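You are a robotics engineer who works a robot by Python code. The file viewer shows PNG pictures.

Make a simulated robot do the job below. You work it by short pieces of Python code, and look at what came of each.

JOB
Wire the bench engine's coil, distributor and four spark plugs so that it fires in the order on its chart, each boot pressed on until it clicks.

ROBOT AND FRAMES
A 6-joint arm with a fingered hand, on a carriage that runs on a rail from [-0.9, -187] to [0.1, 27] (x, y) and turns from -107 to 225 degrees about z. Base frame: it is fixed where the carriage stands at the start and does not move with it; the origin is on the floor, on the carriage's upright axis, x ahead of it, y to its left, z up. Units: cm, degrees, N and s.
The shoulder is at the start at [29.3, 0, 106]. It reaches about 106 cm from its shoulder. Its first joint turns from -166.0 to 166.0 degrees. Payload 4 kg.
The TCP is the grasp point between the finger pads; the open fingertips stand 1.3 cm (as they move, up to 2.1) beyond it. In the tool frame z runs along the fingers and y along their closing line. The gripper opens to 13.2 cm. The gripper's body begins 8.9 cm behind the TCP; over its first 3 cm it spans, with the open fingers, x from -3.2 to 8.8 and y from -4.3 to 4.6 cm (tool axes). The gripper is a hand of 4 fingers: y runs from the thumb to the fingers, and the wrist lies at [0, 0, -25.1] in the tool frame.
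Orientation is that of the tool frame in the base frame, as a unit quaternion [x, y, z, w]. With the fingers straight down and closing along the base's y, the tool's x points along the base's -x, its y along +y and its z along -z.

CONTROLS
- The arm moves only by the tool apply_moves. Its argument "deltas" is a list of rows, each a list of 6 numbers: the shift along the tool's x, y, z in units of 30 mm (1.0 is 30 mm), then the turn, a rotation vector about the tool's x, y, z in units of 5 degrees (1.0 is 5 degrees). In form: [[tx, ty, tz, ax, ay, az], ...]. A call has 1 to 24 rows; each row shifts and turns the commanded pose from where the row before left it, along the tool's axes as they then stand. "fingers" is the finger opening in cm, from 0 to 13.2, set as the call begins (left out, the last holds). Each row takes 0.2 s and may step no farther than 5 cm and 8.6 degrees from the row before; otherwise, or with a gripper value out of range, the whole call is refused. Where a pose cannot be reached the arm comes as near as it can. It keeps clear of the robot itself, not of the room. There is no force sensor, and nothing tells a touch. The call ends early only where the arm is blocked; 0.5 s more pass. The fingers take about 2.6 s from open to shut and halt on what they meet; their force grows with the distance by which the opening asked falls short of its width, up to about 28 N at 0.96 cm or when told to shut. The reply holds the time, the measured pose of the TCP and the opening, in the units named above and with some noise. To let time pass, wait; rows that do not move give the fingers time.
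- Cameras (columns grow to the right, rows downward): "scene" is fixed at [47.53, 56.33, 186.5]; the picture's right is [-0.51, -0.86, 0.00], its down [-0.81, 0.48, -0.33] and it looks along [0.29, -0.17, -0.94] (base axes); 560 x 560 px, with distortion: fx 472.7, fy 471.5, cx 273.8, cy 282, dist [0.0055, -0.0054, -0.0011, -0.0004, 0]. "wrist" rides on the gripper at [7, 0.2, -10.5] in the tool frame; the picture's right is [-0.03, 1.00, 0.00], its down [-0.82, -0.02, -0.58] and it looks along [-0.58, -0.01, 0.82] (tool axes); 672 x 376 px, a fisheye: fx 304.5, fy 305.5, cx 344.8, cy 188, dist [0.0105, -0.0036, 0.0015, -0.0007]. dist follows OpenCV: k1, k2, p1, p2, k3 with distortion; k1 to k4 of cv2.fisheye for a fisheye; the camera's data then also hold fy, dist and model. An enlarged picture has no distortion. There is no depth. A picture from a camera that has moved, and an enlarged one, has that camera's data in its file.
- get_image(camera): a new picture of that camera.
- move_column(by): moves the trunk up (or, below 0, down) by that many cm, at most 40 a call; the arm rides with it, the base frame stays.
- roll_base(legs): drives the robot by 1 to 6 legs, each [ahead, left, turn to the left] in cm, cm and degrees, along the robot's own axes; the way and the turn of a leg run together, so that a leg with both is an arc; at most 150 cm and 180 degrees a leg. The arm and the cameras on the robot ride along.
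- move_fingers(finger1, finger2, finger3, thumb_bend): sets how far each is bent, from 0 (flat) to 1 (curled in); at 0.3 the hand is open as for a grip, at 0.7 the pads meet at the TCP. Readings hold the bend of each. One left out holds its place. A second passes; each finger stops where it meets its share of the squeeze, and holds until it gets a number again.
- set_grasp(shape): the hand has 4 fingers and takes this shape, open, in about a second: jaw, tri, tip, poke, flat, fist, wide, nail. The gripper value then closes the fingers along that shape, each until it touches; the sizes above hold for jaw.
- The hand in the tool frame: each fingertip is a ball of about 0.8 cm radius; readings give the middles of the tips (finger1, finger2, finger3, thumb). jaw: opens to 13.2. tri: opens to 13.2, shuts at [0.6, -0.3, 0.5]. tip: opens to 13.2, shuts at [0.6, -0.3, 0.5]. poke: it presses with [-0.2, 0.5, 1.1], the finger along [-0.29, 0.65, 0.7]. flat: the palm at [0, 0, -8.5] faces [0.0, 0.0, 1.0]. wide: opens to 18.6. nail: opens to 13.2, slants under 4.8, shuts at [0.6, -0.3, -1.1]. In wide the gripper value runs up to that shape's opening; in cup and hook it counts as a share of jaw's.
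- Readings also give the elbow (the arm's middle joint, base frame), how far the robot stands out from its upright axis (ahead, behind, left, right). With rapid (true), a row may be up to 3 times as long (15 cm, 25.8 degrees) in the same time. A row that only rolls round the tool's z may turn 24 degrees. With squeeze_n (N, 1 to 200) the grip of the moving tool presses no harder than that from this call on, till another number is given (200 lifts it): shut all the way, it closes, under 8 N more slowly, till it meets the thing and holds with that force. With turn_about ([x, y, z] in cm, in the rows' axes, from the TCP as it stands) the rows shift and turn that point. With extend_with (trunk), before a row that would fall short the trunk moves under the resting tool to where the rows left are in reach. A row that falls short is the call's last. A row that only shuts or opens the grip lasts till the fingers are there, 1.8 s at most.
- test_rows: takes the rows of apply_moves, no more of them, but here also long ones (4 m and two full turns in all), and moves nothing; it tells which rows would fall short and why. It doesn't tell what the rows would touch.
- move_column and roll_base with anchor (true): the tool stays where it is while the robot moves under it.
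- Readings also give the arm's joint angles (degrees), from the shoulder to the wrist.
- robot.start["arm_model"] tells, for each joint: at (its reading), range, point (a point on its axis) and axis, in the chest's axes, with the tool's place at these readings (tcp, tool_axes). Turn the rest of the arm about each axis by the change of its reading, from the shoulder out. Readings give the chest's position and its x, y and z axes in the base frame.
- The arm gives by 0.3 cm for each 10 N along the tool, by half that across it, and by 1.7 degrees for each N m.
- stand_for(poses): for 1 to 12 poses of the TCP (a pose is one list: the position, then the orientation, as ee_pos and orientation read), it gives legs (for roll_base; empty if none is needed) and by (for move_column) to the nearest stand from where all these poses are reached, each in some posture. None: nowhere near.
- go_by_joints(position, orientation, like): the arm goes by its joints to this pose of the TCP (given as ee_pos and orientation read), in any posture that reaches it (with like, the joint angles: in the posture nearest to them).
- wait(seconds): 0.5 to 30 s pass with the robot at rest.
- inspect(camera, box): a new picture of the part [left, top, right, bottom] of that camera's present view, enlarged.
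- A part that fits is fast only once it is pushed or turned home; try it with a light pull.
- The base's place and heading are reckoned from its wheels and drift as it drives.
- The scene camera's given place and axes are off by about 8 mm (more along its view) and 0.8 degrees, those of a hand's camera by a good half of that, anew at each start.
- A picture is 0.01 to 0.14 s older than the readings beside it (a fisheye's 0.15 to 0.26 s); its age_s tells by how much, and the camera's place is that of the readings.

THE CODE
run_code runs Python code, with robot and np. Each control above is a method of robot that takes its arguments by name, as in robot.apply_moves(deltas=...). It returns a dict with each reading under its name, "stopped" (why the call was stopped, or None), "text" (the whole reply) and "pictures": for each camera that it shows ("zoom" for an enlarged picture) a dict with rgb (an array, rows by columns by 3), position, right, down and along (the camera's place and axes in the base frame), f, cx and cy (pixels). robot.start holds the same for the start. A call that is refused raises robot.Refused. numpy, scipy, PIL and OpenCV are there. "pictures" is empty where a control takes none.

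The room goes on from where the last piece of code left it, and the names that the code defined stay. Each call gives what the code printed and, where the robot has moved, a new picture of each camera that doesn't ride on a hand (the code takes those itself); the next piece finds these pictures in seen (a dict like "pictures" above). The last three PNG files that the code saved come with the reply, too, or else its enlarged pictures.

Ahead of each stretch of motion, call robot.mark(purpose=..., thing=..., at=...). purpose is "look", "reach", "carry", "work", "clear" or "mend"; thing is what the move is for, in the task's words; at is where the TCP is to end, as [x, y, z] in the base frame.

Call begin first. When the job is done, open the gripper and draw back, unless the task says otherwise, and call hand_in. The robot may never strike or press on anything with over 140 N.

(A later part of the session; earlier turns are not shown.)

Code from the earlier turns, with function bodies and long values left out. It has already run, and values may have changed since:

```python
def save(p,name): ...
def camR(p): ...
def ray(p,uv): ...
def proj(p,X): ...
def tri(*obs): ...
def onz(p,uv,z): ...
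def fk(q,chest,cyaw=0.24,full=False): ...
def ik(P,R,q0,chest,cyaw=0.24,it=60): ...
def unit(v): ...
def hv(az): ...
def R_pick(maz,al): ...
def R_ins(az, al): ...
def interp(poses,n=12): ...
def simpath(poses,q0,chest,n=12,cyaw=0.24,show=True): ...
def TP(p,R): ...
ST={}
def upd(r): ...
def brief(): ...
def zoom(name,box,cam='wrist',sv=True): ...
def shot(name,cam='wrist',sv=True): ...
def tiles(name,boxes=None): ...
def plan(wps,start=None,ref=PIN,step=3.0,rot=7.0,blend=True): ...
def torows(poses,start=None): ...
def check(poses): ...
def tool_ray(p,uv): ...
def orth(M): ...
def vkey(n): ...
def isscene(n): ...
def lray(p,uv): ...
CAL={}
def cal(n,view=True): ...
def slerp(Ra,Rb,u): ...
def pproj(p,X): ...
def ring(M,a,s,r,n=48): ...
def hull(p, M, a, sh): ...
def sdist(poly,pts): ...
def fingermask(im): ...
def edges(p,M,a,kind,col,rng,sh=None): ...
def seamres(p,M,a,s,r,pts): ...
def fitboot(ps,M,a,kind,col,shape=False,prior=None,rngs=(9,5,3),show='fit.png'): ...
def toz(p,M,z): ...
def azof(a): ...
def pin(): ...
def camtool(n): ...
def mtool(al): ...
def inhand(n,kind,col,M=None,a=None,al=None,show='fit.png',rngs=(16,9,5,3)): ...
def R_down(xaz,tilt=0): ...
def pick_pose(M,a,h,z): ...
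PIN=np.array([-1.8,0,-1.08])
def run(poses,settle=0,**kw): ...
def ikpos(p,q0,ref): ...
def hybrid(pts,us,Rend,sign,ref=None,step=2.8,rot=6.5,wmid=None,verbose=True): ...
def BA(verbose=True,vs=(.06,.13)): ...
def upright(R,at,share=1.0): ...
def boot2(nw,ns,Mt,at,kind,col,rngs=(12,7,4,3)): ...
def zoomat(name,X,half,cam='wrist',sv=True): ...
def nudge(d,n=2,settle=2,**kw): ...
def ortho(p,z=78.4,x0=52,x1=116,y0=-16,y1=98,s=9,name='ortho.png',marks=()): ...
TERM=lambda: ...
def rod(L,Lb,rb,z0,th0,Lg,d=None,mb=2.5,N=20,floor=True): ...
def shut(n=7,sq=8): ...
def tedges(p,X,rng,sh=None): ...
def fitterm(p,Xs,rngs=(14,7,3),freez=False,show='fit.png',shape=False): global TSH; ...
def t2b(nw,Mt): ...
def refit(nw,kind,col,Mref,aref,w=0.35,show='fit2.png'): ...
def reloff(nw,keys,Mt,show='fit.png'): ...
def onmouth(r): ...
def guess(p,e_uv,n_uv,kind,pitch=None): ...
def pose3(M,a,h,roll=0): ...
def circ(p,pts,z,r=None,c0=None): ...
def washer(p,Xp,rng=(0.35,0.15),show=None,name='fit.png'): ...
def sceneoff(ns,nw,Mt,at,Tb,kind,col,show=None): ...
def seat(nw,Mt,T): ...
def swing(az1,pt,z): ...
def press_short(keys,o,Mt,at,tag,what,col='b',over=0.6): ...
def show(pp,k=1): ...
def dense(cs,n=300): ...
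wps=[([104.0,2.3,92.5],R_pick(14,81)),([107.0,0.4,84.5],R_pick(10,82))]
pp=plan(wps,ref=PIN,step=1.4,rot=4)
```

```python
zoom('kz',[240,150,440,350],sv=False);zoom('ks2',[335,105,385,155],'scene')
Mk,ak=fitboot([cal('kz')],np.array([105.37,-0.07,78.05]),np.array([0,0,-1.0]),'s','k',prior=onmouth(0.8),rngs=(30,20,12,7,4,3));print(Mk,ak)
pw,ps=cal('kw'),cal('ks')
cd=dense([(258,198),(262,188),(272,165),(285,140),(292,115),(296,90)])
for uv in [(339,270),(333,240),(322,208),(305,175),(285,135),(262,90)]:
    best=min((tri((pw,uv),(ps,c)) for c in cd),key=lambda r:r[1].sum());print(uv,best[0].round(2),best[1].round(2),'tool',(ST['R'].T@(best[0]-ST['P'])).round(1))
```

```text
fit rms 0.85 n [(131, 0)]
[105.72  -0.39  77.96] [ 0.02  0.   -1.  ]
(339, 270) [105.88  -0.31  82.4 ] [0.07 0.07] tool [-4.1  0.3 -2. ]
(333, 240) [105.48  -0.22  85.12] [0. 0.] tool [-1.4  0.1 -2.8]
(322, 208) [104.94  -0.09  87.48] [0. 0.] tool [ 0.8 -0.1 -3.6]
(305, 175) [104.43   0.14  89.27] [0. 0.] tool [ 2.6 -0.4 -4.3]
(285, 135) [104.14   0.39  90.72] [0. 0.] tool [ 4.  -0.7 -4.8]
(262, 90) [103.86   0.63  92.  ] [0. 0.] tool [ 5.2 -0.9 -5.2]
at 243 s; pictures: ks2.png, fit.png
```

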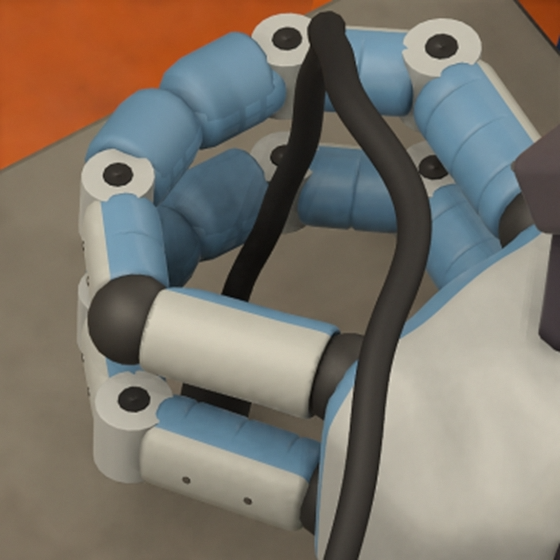

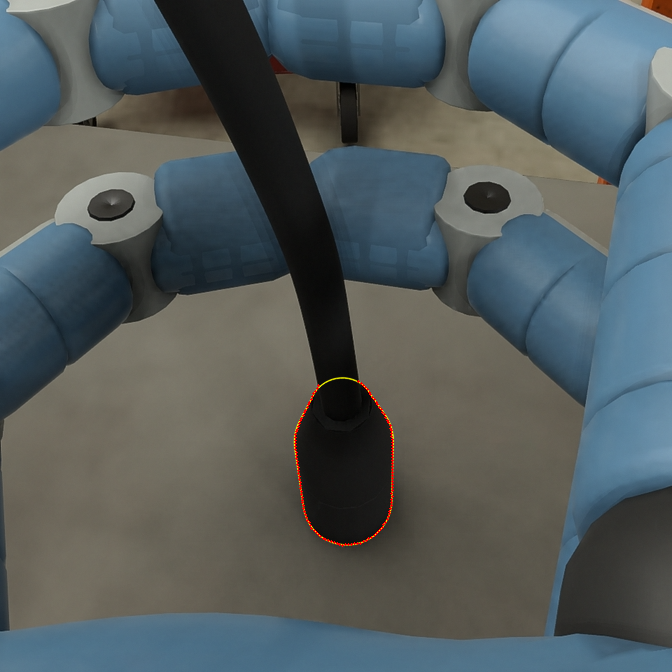

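```python
Rk=R_pick(10,84)
pp=plan([([107.25,-0.05,80.5],Rk)],ref=PIN,step=1.1,rot=3)
pp+=plan([([105.3,-0.4,80.4],Rk)],start=pp[-1],ref=PIN,step=0.6,rot=3)
run(pp,settle=1)
upd(robot.apply_moves(deltas=[[0.]*6]*5,fingers=2.9));brief()
zoom('kz',[240,130,440,330],sv=False);shot('kw');zoom('ks',[300,90,420,210],'scene')
Mk,ak=fitboot([cal('kz')],np.array([104.4,-0.6,78.05]),np.array([0,0,-1.0]),'s','k',prior=onmouth(0.8),rngs=(30,20,12,7,4,3));print(Mk,ak)
print('in tool: mouth',ST['R'].T@(Mk-ST['P']),'at 2.45',ST['R'].T@(Mk-2.45*ak-ST['P']),'at 6',ST['R'].T@(Mk-6.05*ak-ST['P']))
```

```text
rows 8 end [ 31.  38.  94. -57. -51. 129.] min [ 29.  36.  89. -63. -51. 129.] max [ 31.  40.  94. -57. -45. 137.] maxstep 1.9 err 0.0
pos err [-0.12 -0.05 -0.04] rot err [0.02 0.27 0.07]
t 245.0 tcp [106.42  -0.23  82.04] pinch [105.17  -0.45  80.37] q [ 30.8  38.   93.7 -56.9 -50.5 129. ] bend [0.76 0.75 0.75 0.86] w 0.0
 tips [[1.83, 0.28, -1.14], [-1.72, 0.63, -0.99], [-1.76, -0.52, -0.99], [1.96, -0.74, -1.09]]
t 247.0 tcp [106.43  -0.21  82.04] pinch [105.18  -0.43  80.37] q [ 30.7  38.   93.7 -56.9 -50.5 129. ] bend [0.66 0.66 0.66 0.51] w 2.8
 tips [[1.78, 2.19, -1.12], [-1.73, 2.21, -0.93], [-1.87, -2.25, -1.08], [1.85, -2.16, -1.12]]
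fit rms 1.05 n [(5, 7)]
[102.48  -0.66  78.63] [-0.74 -0.16 -0.66]
in tool: mouth [-3.82 -0.24 -3.58] at 2.45 [-2.01 -0.31 -1.92] at 6 [ 0.64 -0.41  0.51]
at 247 s; pictures: scene, kw.png, ks.png, fit.png
```

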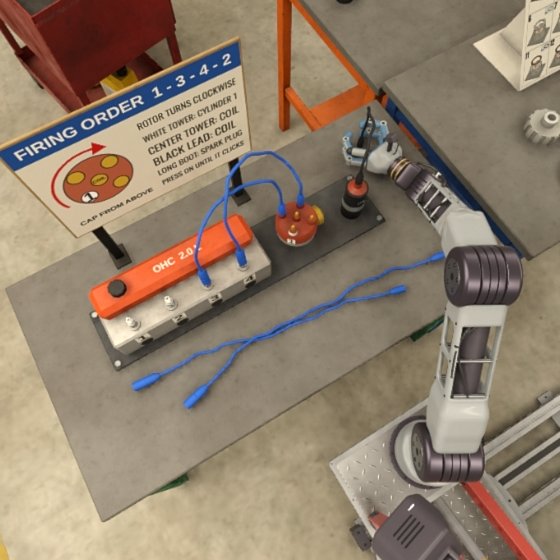

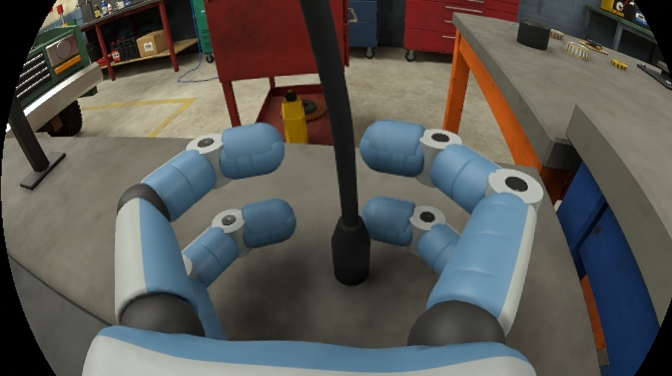

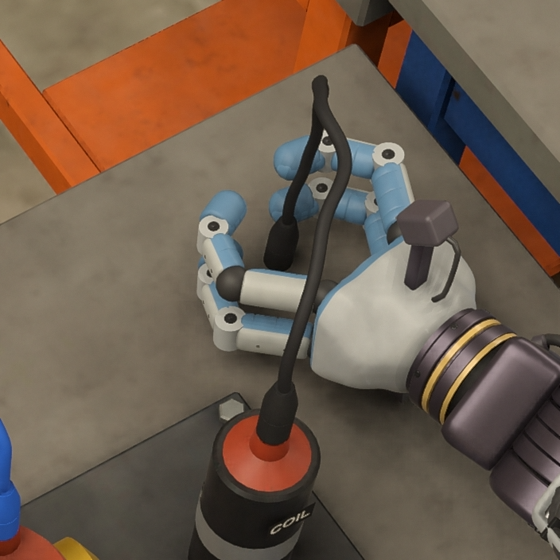

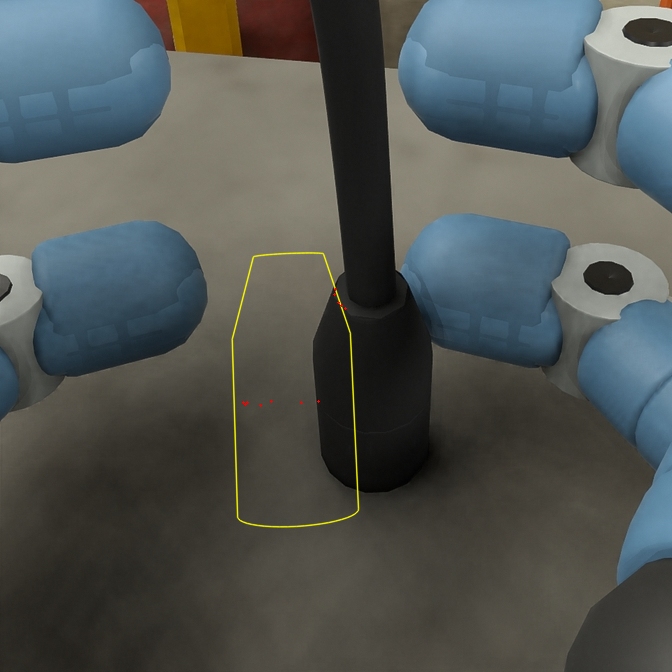

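```python
zoom('ks2',[340,115,385,160],'scene')
X0=onz(cal('kz'),(375,450),78.05);print(X0)
Mk,ak=fitboot([cal('kz')],X0,np.array([0,0,-1.0]),'s','k',prior=onmouth(0.8),rngs=(20,12,7,4,3),show=None);print(Mk,ak)
Mk2,ak2=fitboot([cal('kz'),cal('ks2')],Mk,ak,'s','k',rngs=(12,7,4,3));print(Mk2,ak2)
pw,ps=cal('kw'),cal('ks')
cd=dense([(288,222),(289,205),(296,187),(308,158),(315,130),(319,105)])
for uv in [(350,215),(348,190),(346,165),(343,140),(338,105),(330,65)]:
    best=min((tri((pw,uv),(ps,c)) for c in cd),key=lambda r:r[1].sum());print(uv,best[0].round(2),best[1].round(2),'tool',(ST['R'].T@(best[0]-ST['P'])).round(2))
for M_,a_ in ((Mk,ak),(Mk2,ak2)):print('in tool: mouth',ST['R'].T@(M_-ST['P']),'at 2.45',ST['R'].T@(M_-2.45*a_-ST['P']),'at 6',ST['R'].T@(M_-6.05*a_-ST['P']))
```

```text
[103.96  -1.51  78.05]
fit rms 1.01 n [(129, 17)]
[104.12  -1.46  77.97] [-0.02  0.   -1.  ]
fit rms 1.23 n [(124, 19), (61, 14)]
[104.29  -1.43  77.65] [-0.05 -0.01 -1.  ]
(350, 215) [104.33  -1.4   81.64] [0. 0.] tool [-0.64  0.81 -2.22]
(348, 190) [104.44  -1.32  82.84] [0. 0.] tool [ 0.56  0.74 -2.22]
(346, 165) [104.29  -1.3   84.1 ] [0. 0.] tool [ 1.8   0.7  -2.51]
(343, 140) [104.13  -1.26  85.19] [0. 0.] tool [ 2.87  0.63 -2.77]
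(338, 105) [103.91  -1.18  86.49] [0.01 0.01] tool [ 4.14  0.51 -3.11]
(330, 65) [103.66  -1.07  87.76] [0. 0.] tool [ 5.38  0.35 -3.47]
in tool: mouth [-4.32  0.83 -2.04] at 2.45 [-1.88  0.84 -2.26] at 6 [ 1.71  0.86 -2.58]
in tool: mouth [-4.62  0.83 -1.84] at 2.45 [-2.17  0.83 -1.99] at 6 [ 1.42  0.83 -2.21]
at 247 s; pictures: ks2.png, fit.png
```

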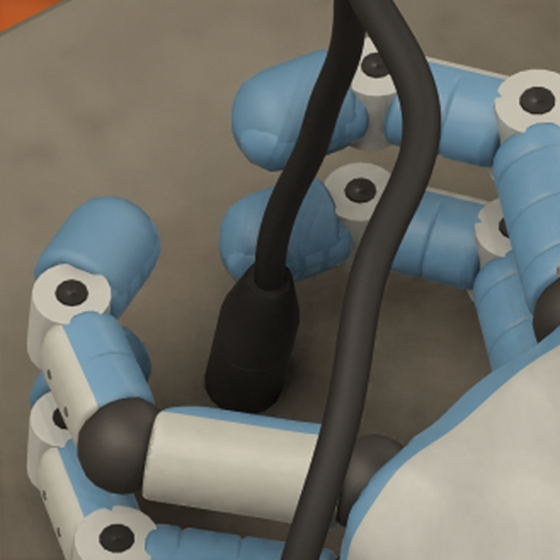

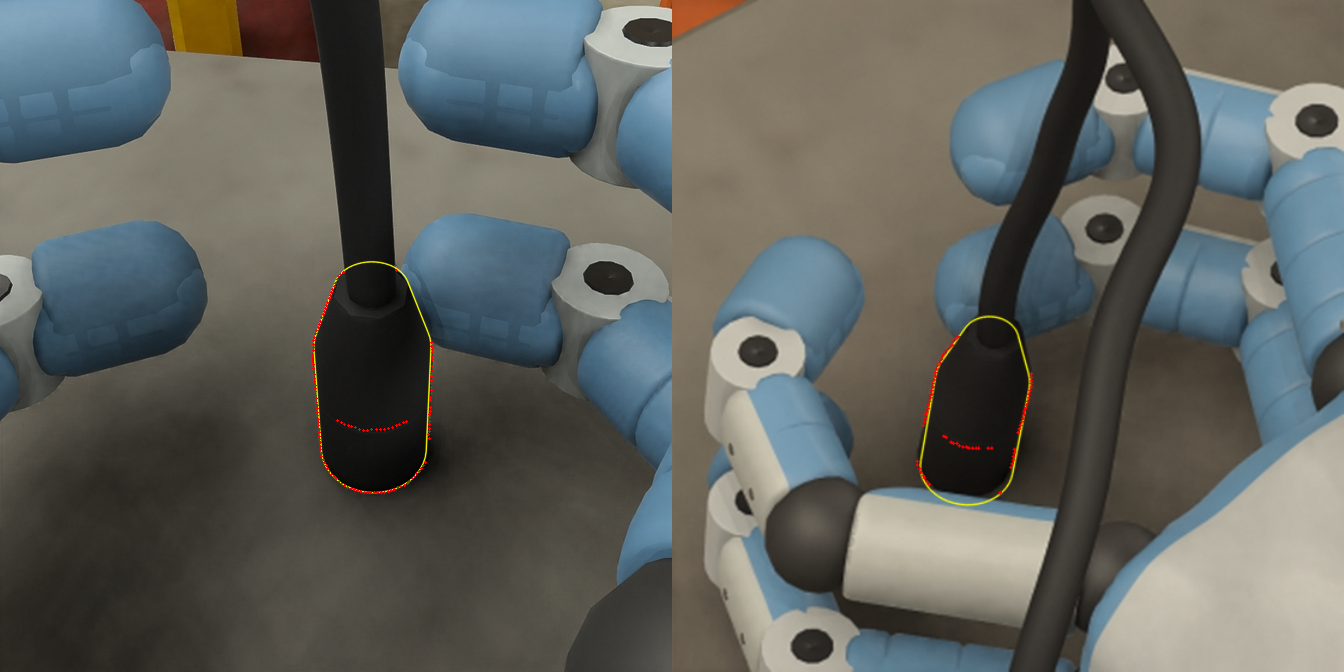

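```python
d=ST['R']@np.array([-0.05,0.8,-0.96])
nudge(d,n=2,settle=2)
zoom('kz',[240,130,440,330],sv=False)
Mk,ak=fitboot([cal('kz')],Mk,ak,'s','k',prior=onmouth(0.8),rngs=(20,12,7,4,3));print(Mk,ak)
print('in tool: mouth',ST['R'].T@(Mk-ST['P']),'at 2.45',ST['R'].T@(Mk-2.45*ak-ST['P']),'at 6',ST['R'].T@(Mk-6.05*ak-ST['P']))
M_,a_=inhand('kz','s','k',ST['R'].T@(Mk-ST['P']),ST['R'].T@ak,show=None)
zoom('ks2',[340,115,385,160],'scene')
```

```text
moved [-0.8  -0.79 -0.01]
t 247.9 tcp [105.63  -1.    82.03] pinch [104.38  -1.22  80.36] q [ 31.9  37.7  94.3 -57.9 -51.3 129.4] bend [0.66 0.66 0.66 0.51] w 2.8
 tips [[1.78, 2.19, -1.12], [-1.73, 2.21, -0.93], [-1.87, -2.25, -1.08], [1.85, -2.16, -1.12]]
fit rms 1.39 n [(155, 19)]
[104.18  -1.43  77.89] [-0.02 -0.01 -1.  ]
in tool: mouth [-4.28  0.17 -1.05] at 2.45 [-1.84  0.16 -1.26] at 6 [ 1.75  0.14 -1.58]
fit rms 0.67 n [(156, 19)]
M [-4.29  0.2  -0.85] alpha 175.3 yaw 0.3 mouth beyond pinch 2.50 off (towards camera) 0.03
at 248 s; pictures: scene, fit.png, ks2.png
```

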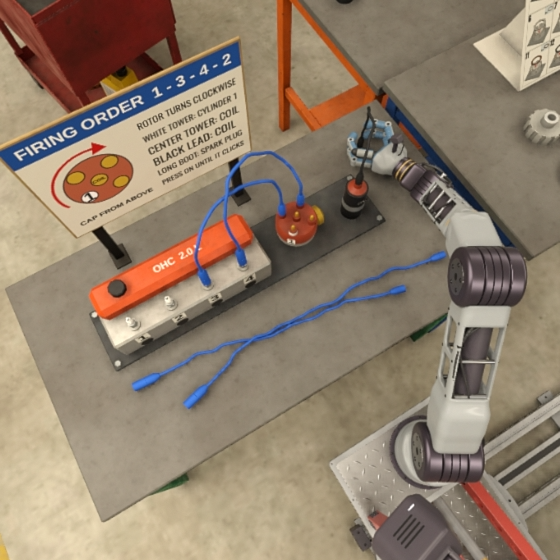

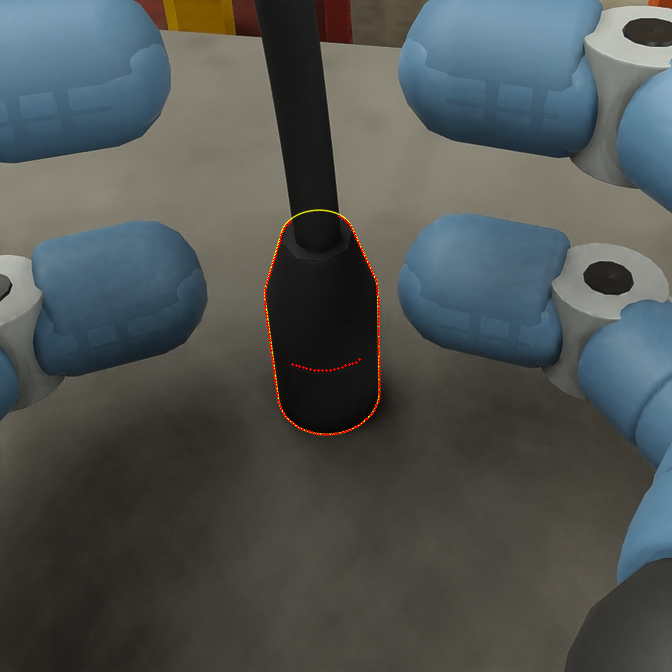

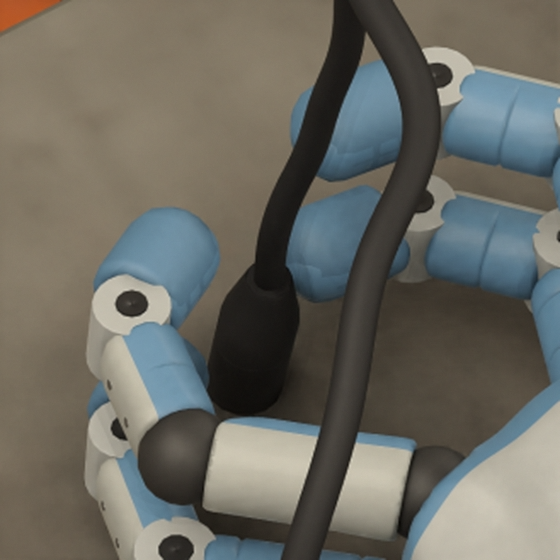

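```python
upd(robot.apply_moves(deltas=[[0,0,0.05,0,0,0]]+[[0.]*6]*5,fingers=0.0,squeeze_n=8));brief()
zoom('kh',[250,160,420,330],sv=False)
Mt,at=inhand('kh','s','k',M_,a_)
zoom('kz',[250,100,420,330])
```

```text
t 249.6 tcp [105.71  -1.    82.07] pinch [104.46  -1.22  80.4 ] q [ 31.9  37.8  94.1 -57.9 -51.3 129.5] bend [0.74 0.71 0.71 0.61] w 0.42
 tips [[1.8, 0.72, -0.82], [-1.81, 1.59, -0.95], [-1.79, -1.42, -1.09], [1.93, -1.03, -0.97]]
fit rms 0.79 n [(120, 22)]
M [-4.36 -0.05 -0.95] alpha 177.6 yaw 1.4 mouth beyond pinch 2.56 off (towards camera) 0.03
at 250 s; pictures: scene, fit.png, kz.png
```

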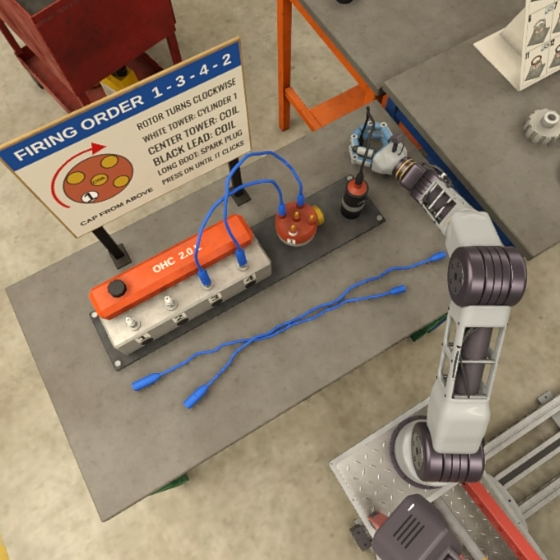

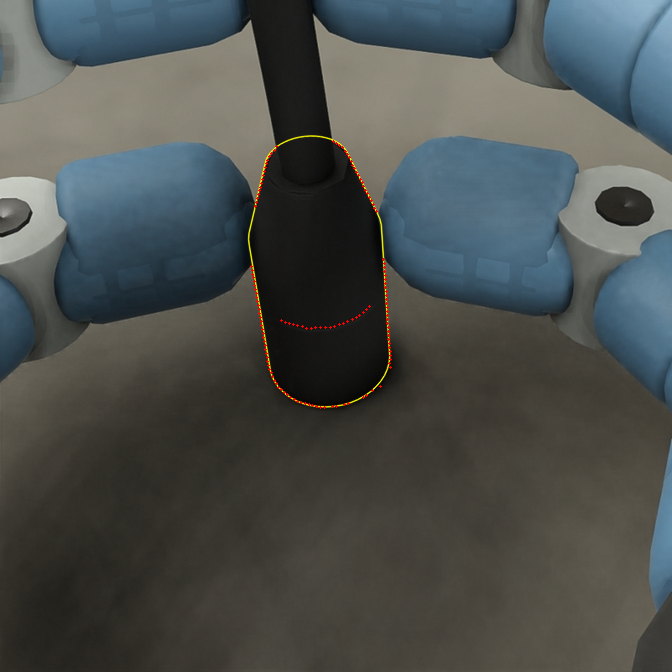

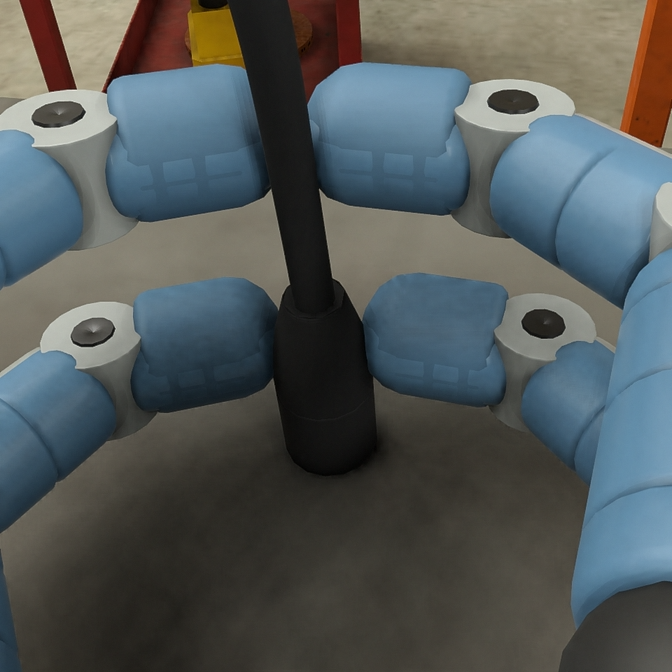

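```python
T=CAL['X']['ctr'];p0=pin()
Re=R_pick(0,88)
wps=[(p0+[-0.5,-0.2,3.5],R_pick(10,84)),([96,-3.5,88],R_pick(4,85)),([86,-2.5,92],R_pick(2,86)),([79.5,5,95],R_pick(2,88)),([79.3,15,97],R_pick(1,89)),([82,24.5,98.3],R_pick(0,89)),(T+[-1.6,0,5.0],Re)]
pp=plan(wps,ref=PIN,step=2.3,rot=5)
robot.mark(purpose='carry',thing="black lead's boot to the centre tower",at=list(map(float,pp[-1][0])))
run(pp,settle=2)
zoom('c1',[250,160,420,330],sv=False)
M1,a1=inhand('c1','s','k',Mt,at);print('shift',M1-Mt,'mouth',t2b('c1',M1),'axis',ST['R']@a1)
shot('w');zoomat('cs',np.array([88,21,100.]),70,'scene')
```

```text
rows 27 end [ -3.  -5. 129.   7. -32.  85.] min [ -3. -13.  94. -60. -54.  85.] max [ 43.  38. 139.   7. -32. 132.] maxstep 8.3 err 0.001
pos err [ 0.08 -0.13  0.01] rot err [-0.17 -0.22 -0.32]
t 256.4 tcp [88.94 27.97 99.78] pinch [87.8  27.97 98.01] q [ -3.4  -4.7 129.    7.3 -32.6  83.8] bend [0.75 0.72 0.72 0.59] w 0.66
 tips [[1.75, 0.53, -1.16], [-1.81, 1.41, -1.16], [-1.76, -1.34, -1.08], [1.92, -1.0, -1.18]]
fit rms 0.77 n [(107, 18)]
M [-4.35 -0.06 -1.  ] alpha 175.8 yaw 1.1 mouth beyond pinch 2.54 off (towards camera) -0.10
shift [ 0.02 -0.01 -0.05] mouth [87.94 28.07 95.3 ] axis [ 0.04 -0.02 -1.  ]
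at 256 s; pictures: scene, fit.png, w.png, cs.png
```

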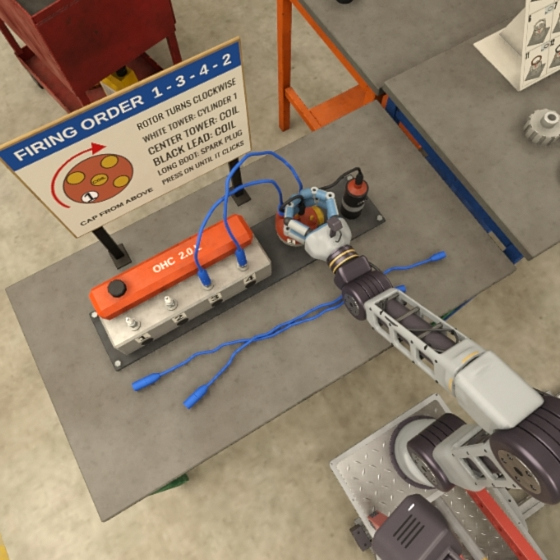

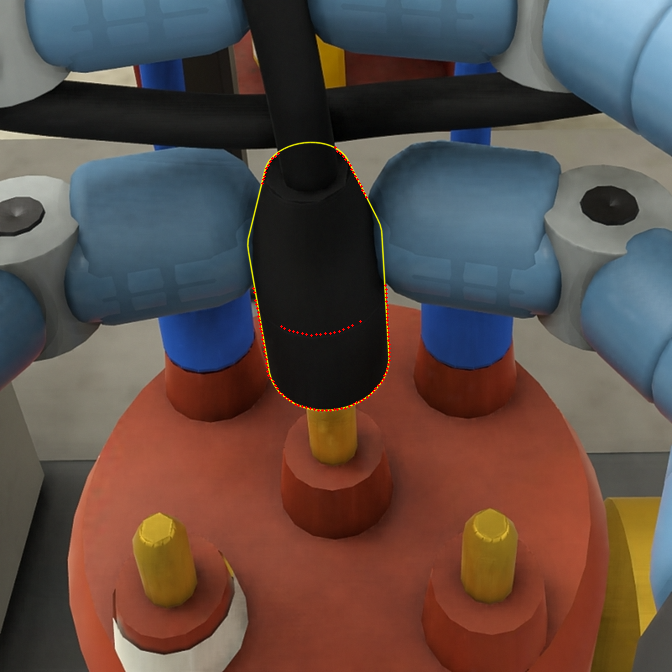

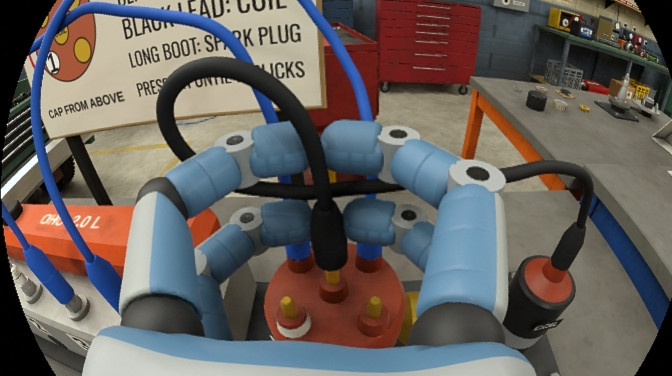

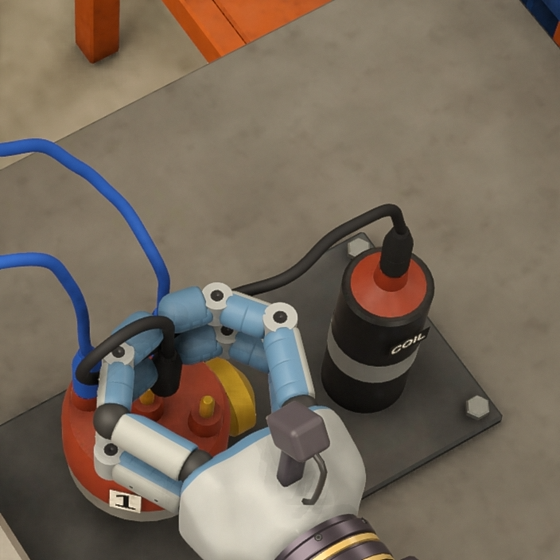

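```python
Mt,at=M1,a1
o=reloff('c1',['ctr','t1','t2'],Mt)
zoomat('cs',np.array([88.5,28,95.]),22,'scene')
o2=sceneoff('cs','c1',Mt,at,T,'s','k',show='fit2.png')
```

```text
terminal shift [-0.08  0.1  -0.  ] n [44, 70, 70] rms 1.46
tip - mouth [ 1.3   0.13 -2.29]
fit rms 0.58 n [(77, 0)]
scene: tip - mouth [ 1.31  0.18 -2.29]
at 256 s; pictures: fit.png, cs.png, fit2.png
```

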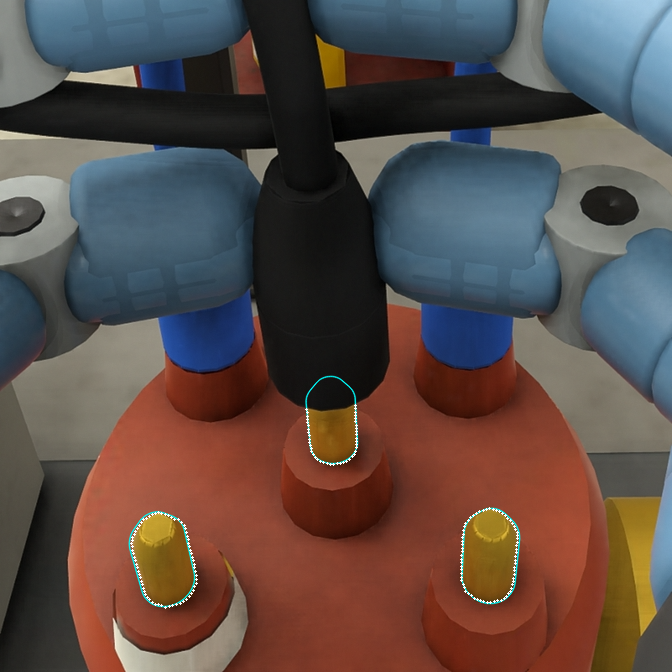

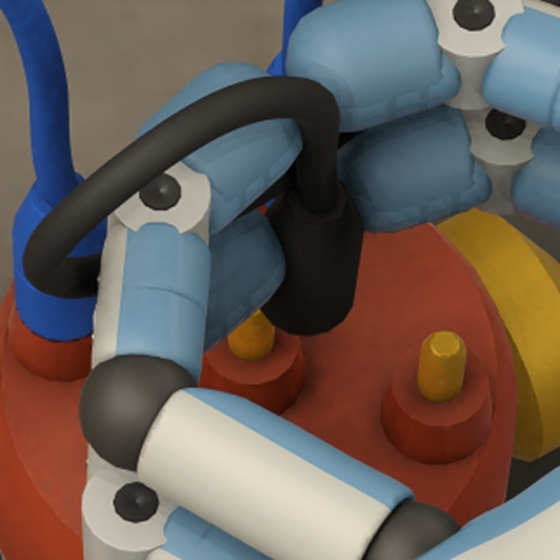

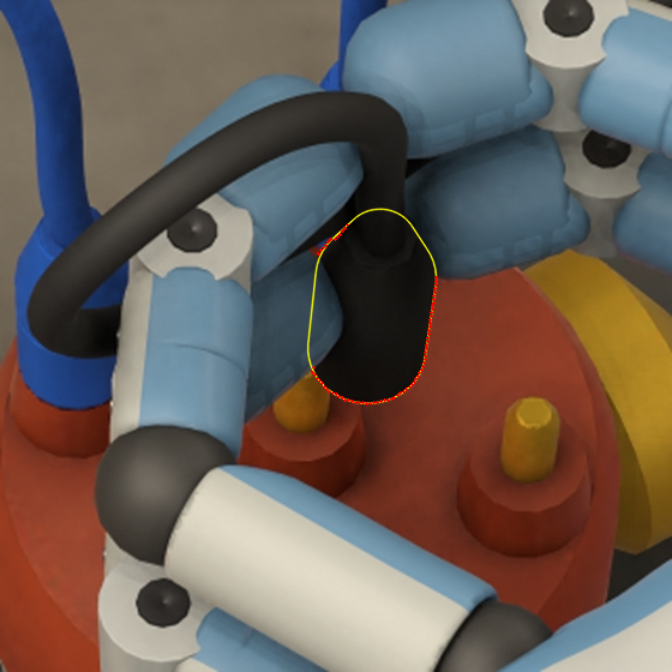

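```python
Rn=upright(ST['R'],at)
M0=ST['P']+ST['R']@Mt
pp=plan([(M0+[1.3,0.17,-1.8],Rn)],ref=Mt,step=0.9,rot=3)
run(pp,settle=2)
zoom('c2',[250,160,420,330],sv=False)
M1,a1=inhand('c2','s','k',Mt,at,show=None);print('shift',M1-Mt,'axis',ST['R']@a1);Mt,at=M1,a1
o=reloff('c2',['ctr','t1','t2'],Mt)
zoomat('cs',np.array([88.5,28,95.]),22,'scene',sv=False)
o2=sceneoff('cs','c2',Mt,at,T,'s','k',show='fit2.png')
```

```text
rows 3 end [ -3.  -2. 128.   7. -32.  85.] min [ -3.  -5. 128.   7. -33.  84.] max [ -3.  -2. 129.   7. -32.  85.] maxstep 0.9 err 0.0
pos err [ 0.09 -0.01 -0.08] rot err [0.1  0.08 0.05]
t 257.6 tcp [90.51 28.03 97.85] pinch [89.3  28.07 96.14] q [ -3.3  -2.1 127.8   6.9 -31.5  85.5] bend [0.75 0.72 0.72 0.59] w 0.66
 tips [[1.75, 0.53, -1.16], [-1.81, 1.41, -1.16], [-1.76, -1.34, -1.08], [1.92, -1.0, -1.18]]
fit rms 0.75 n [(106, 20)]
M [-4.35 -0.06 -0.99] alpha 175.6 yaw 1.2 mouth beyond pinch 2.55 off (towards camera) -0.10
shift [-0.    0.    0.01] axis [ 0.  0. -1.]
terminal shift [-0.01  0.17 -0.  ] n [40, 61, 70] rms 1.12
tip - mouth [ 0.05  0.02 -0.52]
fit rms 0.56 n [(84, 2)]
scene: tip - mouth [ 0.05  0.01 -0.52]
at 258 s; pictures: scene, fit.png, fit2.png
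```

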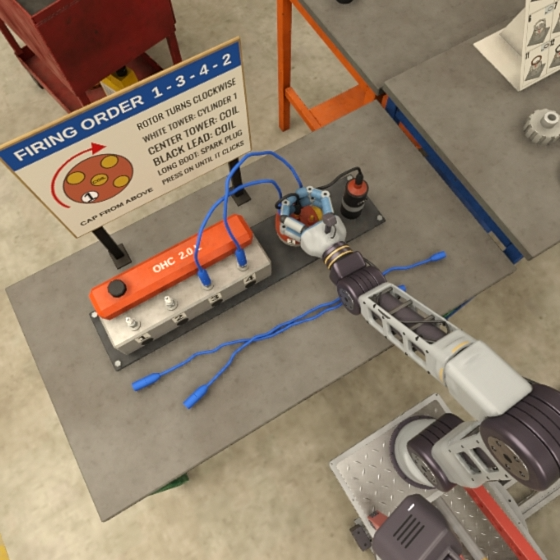

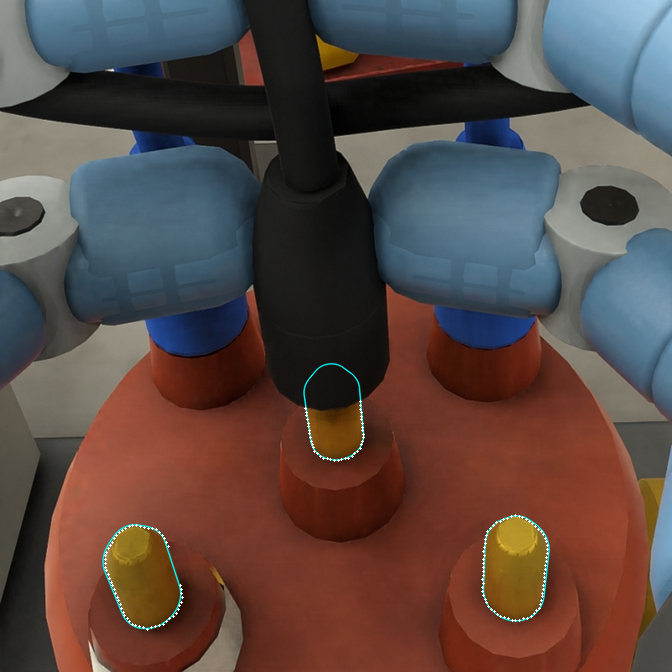

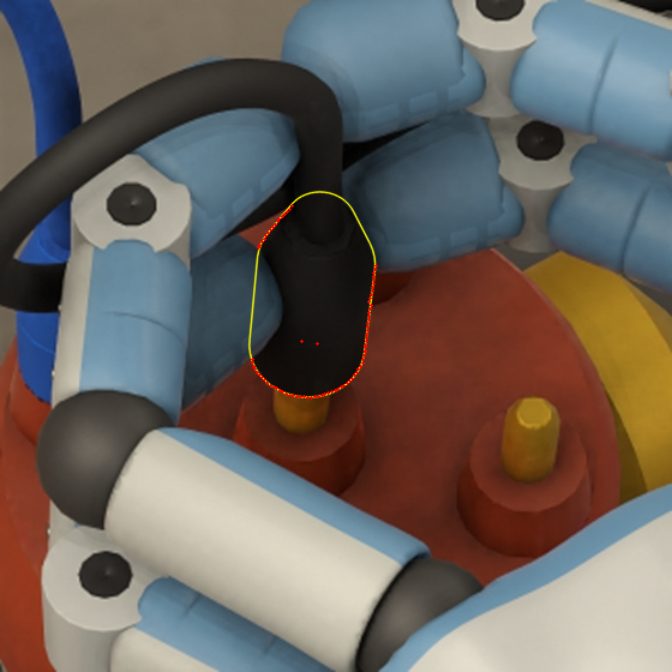

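```python
def press2(keys,o,Mt,at,tag,what,col='b',over=0.6,sq=18):
    robot.mark(purpose='work',thing='press '+what,at=list(map(float,ST['P']+[0,0,o[2]-1.4])))
    Rt=ST['R'].T;rows=[list(map(float,Rt@np.array(d)/3))+[0.,0.,0.] for d in ([o[0],o[1],o[2]*0.5],[0,0,o[2]*0.5-0.15],[0,0,-0.35],[0,0,-0.35])]
    upd(robot.apply_moves(deltas=rows+[[0.]*6]*2))
    zoom(tag+'a',[250,160,420,330],sv=False)
    M1,a1=inhand(tag+'a','s',col,Mt,at,show='fit2.png',rngs=(12,7,4,3));print('shift in hand',M1-Mt);o1=reloff(tag+'a',keys,M1,None)
    if np.linalg.norm(M1-Mt)>0.3 or o1[2]<0.35:print('NOT STARTED');return None,None
    upd(robot.apply_moves(deltas=[[0]*6],fingers=0.0,squeeze_n=sq))
    nudge([0,0,-(1.41-o1[2])-over],n=4,settle=2)
    zoom(tag+'b',[250,160,420,330],sv=False)
    M2,a2=inhand(tag+'b','s',col,M1,a1,show='fit2.png',rngs=(12,7,4,3));print('shift in hand',M2-Mt,'mouth',t2b(tag+'b',M2));return M2,a2
M2,a2=press2(['ctr','t1','t2'],o,Mt,at,'c3',"the black lead's boot onto the centre tower",col='k',sq=14)
if M2 is not None:
    d=fitterm(cal('c3b'),[CAL['X'][k] for k in ('t1','t2')],show='fit.png');print('tip - mouth',T+d-t2b('c3b',M2))
```

```text
fit rms 0.74 n [(103, 21)]
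M [-4.3   0.01 -1.04] alpha 176.3 yaw 1.9 mouth beyond pinch 2.49 off (towards camera) -0.13
shift in hand [ 0.05  0.07 -0.06]
terminal shift [-0.11  0.16 -0.  ] n [7, 59, 70] rms 0.8
tip - mouth [ 0.05 -0.    0.45]
moved [ 0.01 -0.15 -0.89]
t 260.6 tcp [90.52 27.95 95.85] pinch [89.32 27.99 94.13] q [ -3.4  -0.2 129.8   6.5 -35.8  86.1] bend [0.75 0.72 0.73 0.59] w 0.66
 tips [[1.75, 0.53, -1.16], [-1.8, 1.39, -1.2], [-1.81, -1.14, -1.26], [1.88, -1.01, -1.15]]
fit rms 0.83 n [(102, 20)]
M [-4.19  0.01 -1.07] alpha 176.5 yaw 1.4 mouth beyond pinch 2.39 off (towards camera) -0.13
shift in hand [ 0.16  0.07 -0.08] mouth [89.12 28.21 91.63]
terminal shift [-0.14  0.11 -0.  ] n [70, 70] rms 1.17
tip - mouth [ 0.06 -0.    1.38]
at 261 s; pictures: scene, fit2.png, fit.png
```

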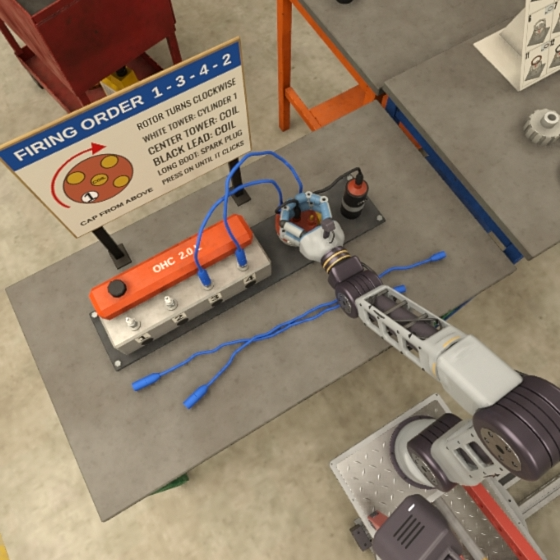

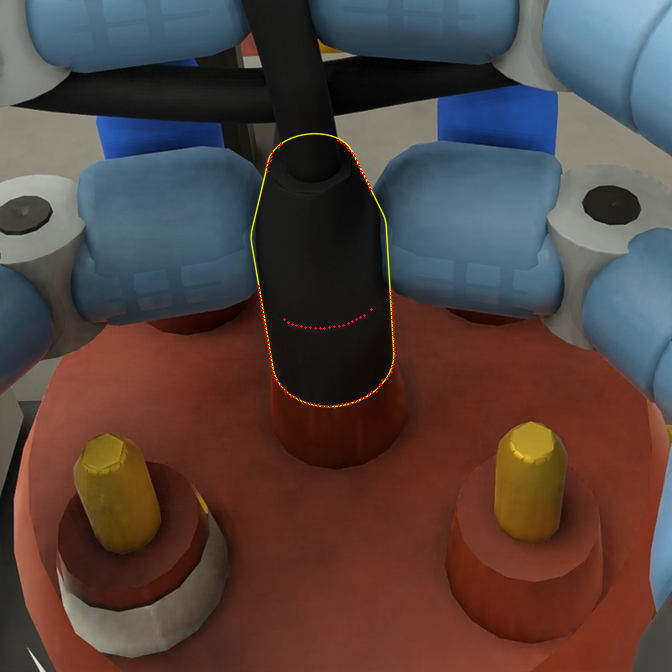

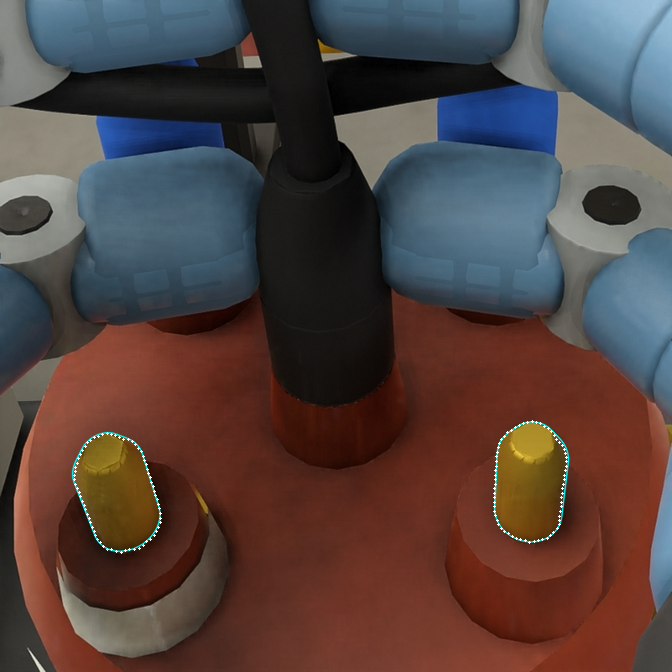

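```python
robot.mark(purpose='work',thing='light pull on the boot of the centre tower',at=list(map(float,ST['P']+[0,0,0.6])))
nudge([0,0,1.3],n=4,fingers=0.0,squeeze_n=4)
zoom('c4',[250,160,420,330],sv=False)
M3,a3=inhand('c4','s','k',M2,a2,show='fit2.png',rngs=(16,9,5,3))
d=fitterm(cal('c4'),[CAL['X'][k] for k in ('t1','t2')],show=None);print('tip - mouth',T+d-t2b('c4',M3))
shot('s','scene',sv=False);ortho(cal('s'),marks=TERM())
```

```text
moved [0.03 0.22 0.04]
t 261.9 tcp [90.55 28.17 95.89] pinch [89.34 28.21 94.18] q [ -3.4  -0.7 129.5   6.6 -34.7  86. ] bend [0.75 0.72 0.72 0.59] w 0.57
 tips [[1.72, 0.7, -0.96], [-1.83, 1.45, -1.13], [-1.76, -1.32, -1.15], [1.81, -0.99, -1.03]]
fit rms 0.85 n [(114, 21)]
M [-4.37  0.   -0.97] alpha 176.0 yaw 1.4 mouth beyond pinch 2.57 off (towards camera) -0.07
terminal shift [-0.17  0.13 -0.  ] n [70, 70] rms 0.76
tip - mouth [0.09 0.01 1.31]
at 262 s; pictures: scene, fit2.png, ortho.png
```

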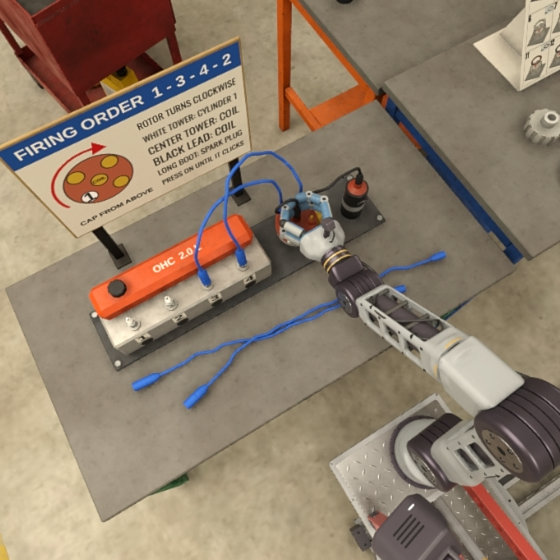

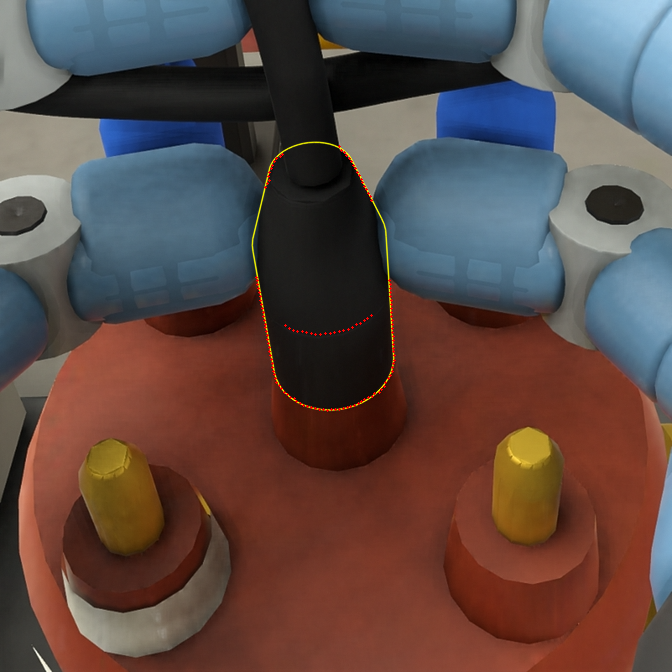

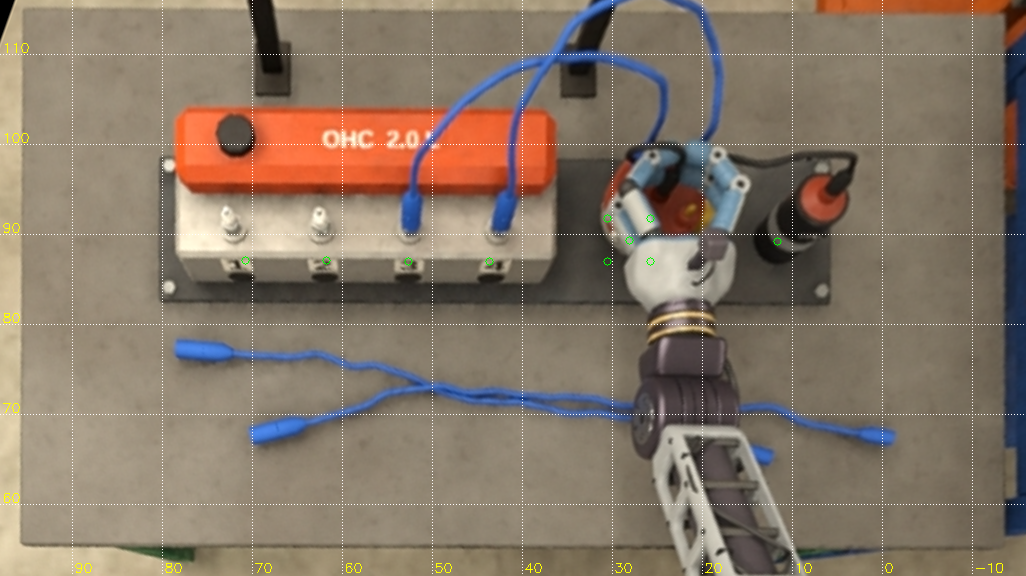

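```python
zoomat('bs',np.array([67.6,1.5,78.8]),22,'scene',sv=False)
Mk,ak=fitboot([cal('bs')],np.array([67.5,-1.3,78.85]),unit([-0.08,-1,0]),'s','b',prior=lambda m,a:np.r_[(m[2]-78.85)*100,a[2]*100],rngs=(20,12,7,4,3));print(Mk,ak)
g,Rg=pick_pose(Mk,ak,2.45,78.8);print(g,azof(Rg[:,0]))
p0=pin()
pp=plan([(p0+[-2.5,0,1.3],ST['R']),(p0+[-7,-0.5,2.8],R_pick(0,85))],ref=PIN,step=2.4,rot=5)
sv=dict(ST)
q=ST['joint angles'].copy()
for P,R in pp:q,e=ik(P,R,q,ST['chest position'])
ST['P'],ST['R'],ST['joint angles']=pp[-1][0],pp[-1][1],q
try: p2=hybrid([[78,22,97],[71,8,91],g+[0,0,3.2]],[0.25,0.75,1],Rg,+1,step=3.2,rot=7.5)
finally: ST.update(sv)
print(check(pp+p2))
```

```text
fit rms 0.61 n [(155, 24)]
[67.15 -0.79 78.85] [-0.18 -0.98  0.05]
[67.59  1.62 78.8 ] 79.49714959664657
   [80.3 25.  97. ] wrist [ 57.  26. 103.] z [ 0.98 -0.03 -0.19] x [0.2  0.21 0.96] [  0. -17. 135.   6. -17.  72.]
   [77.3 20.6 96.4] wrist [ 56.  24. 107.] z [ 0.92 -0.09 -0.37] x [0.36 0.5  0.78] [  6. -20. 132.   5.  -0.  53.]
   [74.9 15.9 94.4] wrist [ 56.  21. 109.] z [ 0.81 -0.15 -0.57] x [0.49 0.7  0.52] [ 12. -19. 128.   4.  16.  35.]
   [72.5 11.  92.3] wrist [ 58.  17. 111.] z [ 0.63 -0.18 -0.75] x [0.51 0.83 0.23] [ 18. -16. 123.   3.  32.  17.]
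   [70.2  6.6 88.9] wrist [ 62.  12. 111.] z [ 0.39 -0.16 -0.91] x [0.41 0.91 0.02] [ 24.  -9. 117.   1.  48.  -0.]
   [68.3  2.9 83.8] wrist [ 66.   6. 108.] z [ 0.1  -0.05 -0.99] x [ 0.25  0.97 -0.02] [ 29.   1. 111.   0.  61. -15.]
   [67.6  1.6 82. ] wrist [ 68.   3. 106.] z [ 0.  0. -1.] x [0.18 0.98 0.  ] [ 31.   5. 109.  -0.  66. -20.]
rows 22 end [ 31.   5. 109.  -0.  66. -20.] min [ -4. -20. 109.  -0. -35. -20.] max [ 31.   5. 136.   7.  66.  86.] maxstep 8.0 err 0.001
True
at 262 s; pictures: fit.png
```

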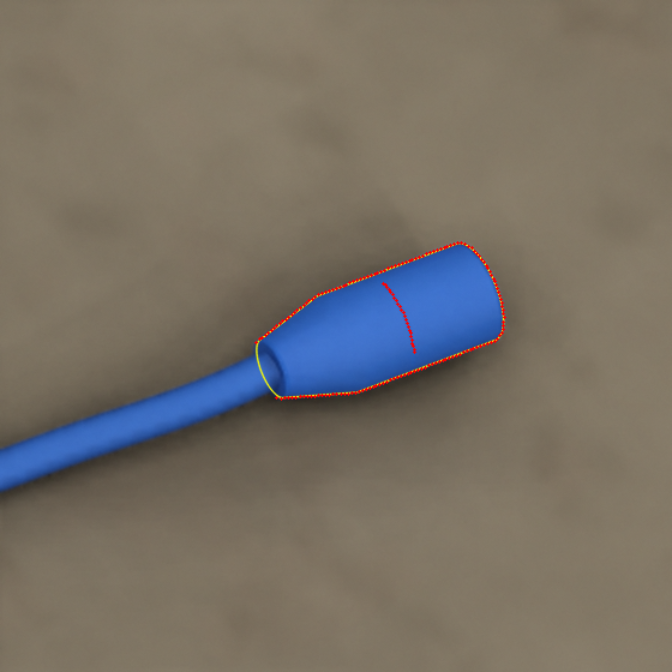

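```python
robot.mark(purpose='clear',thing='let go of the boot on the centre tower',at=list(map(float,pp[-1][0])))
upd(robot.apply_moves(deltas=[[0.]*6]*3,fingers=2.7,squeeze_n=8));brief()
p0=pin()
pp=plan([(p0+[-2.5,0,1.0],ST['R']),(p0+[-7,-0.5,2.4],R_pick(0,85))],ref=PIN,step=2.2,rot=5)
sv=dict(ST);q=ST['joint angles'].copy()
for P,R in pp:q,e=ik(P,R,q,ST['chest position'])
ST['P'],ST['R'],ST['joint angles']=pp[-1][0],pp[-1][1],q
try: p2=hybrid([[78,22,97],[71,8,91],g+[0,0,3.0]],[0.25,0.75,1],Rg,+1,step=3.2,rot=7.5,verbose=False)
finally: ST.update(sv)
robot.mark(purpose='reach',thing="short boot of the longest blue lead",at=list(map(float,p2[-1][0])))
run(pp+p2,settle=2)
zoom('h1',[250,100,420,270],sv=False)
M1,a1=fitboot([cal('h1')],Mk,ak,'s','b',prior=lambda m,a:np.r_[(m[2]-78.85)*100,a[2]*30],rngs=(20,12,7,4,3));print(M1,a1)
zoomat('cs',np.array([89,24,97.]),55,'scene')
```

```text
t 263.6 tcp [90.38 28.15 96.19] pinch [89.17 28.19 94.48] q [ -3.4  -0.8 129.3   6.7 -34.4  86. ] bend [0.67 0.67 0.67 0.51] w 2.73
 tips [[1.77, 2.07, -1.02], [-1.85, 2.2, -1.12], [-1.87, -2.19, -1.14], [1.73, -2.12, -1.1]]
rows 22 end [ 31.   5. 109.  -0.  66. -20.] min [ -4. -20. 109.  -0. -34. -20.] max [ 31.   5. 136.   7.  66.  86.] maxstep 6.7 err 0.001
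pos err [ 0.22 -0.01 -0.19] rot err [ 0.32 -0.03  0.11]
t 268.6 tcp [68.14  3.38 80.53] pinch [67.81  1.6  81.6 ] q [ 31.2   5.9 108.6   0.3  65.7 -20.7] bend [0.67 0.67 0.67 0.51] w 2.76
 tips [[1.83, 2.16, -1.15], [-1.85, 2.2, -1.12], [-1.87, -2.19, -1.14], [1.81, -2.21, -1.05]]
fit rms 0.49 n [(154, 24)]
[66.95 -0.92 78.79] [-0.18 -0.98  0.04]
at 269 s; pictures: scene, fit.png, cs.png
```

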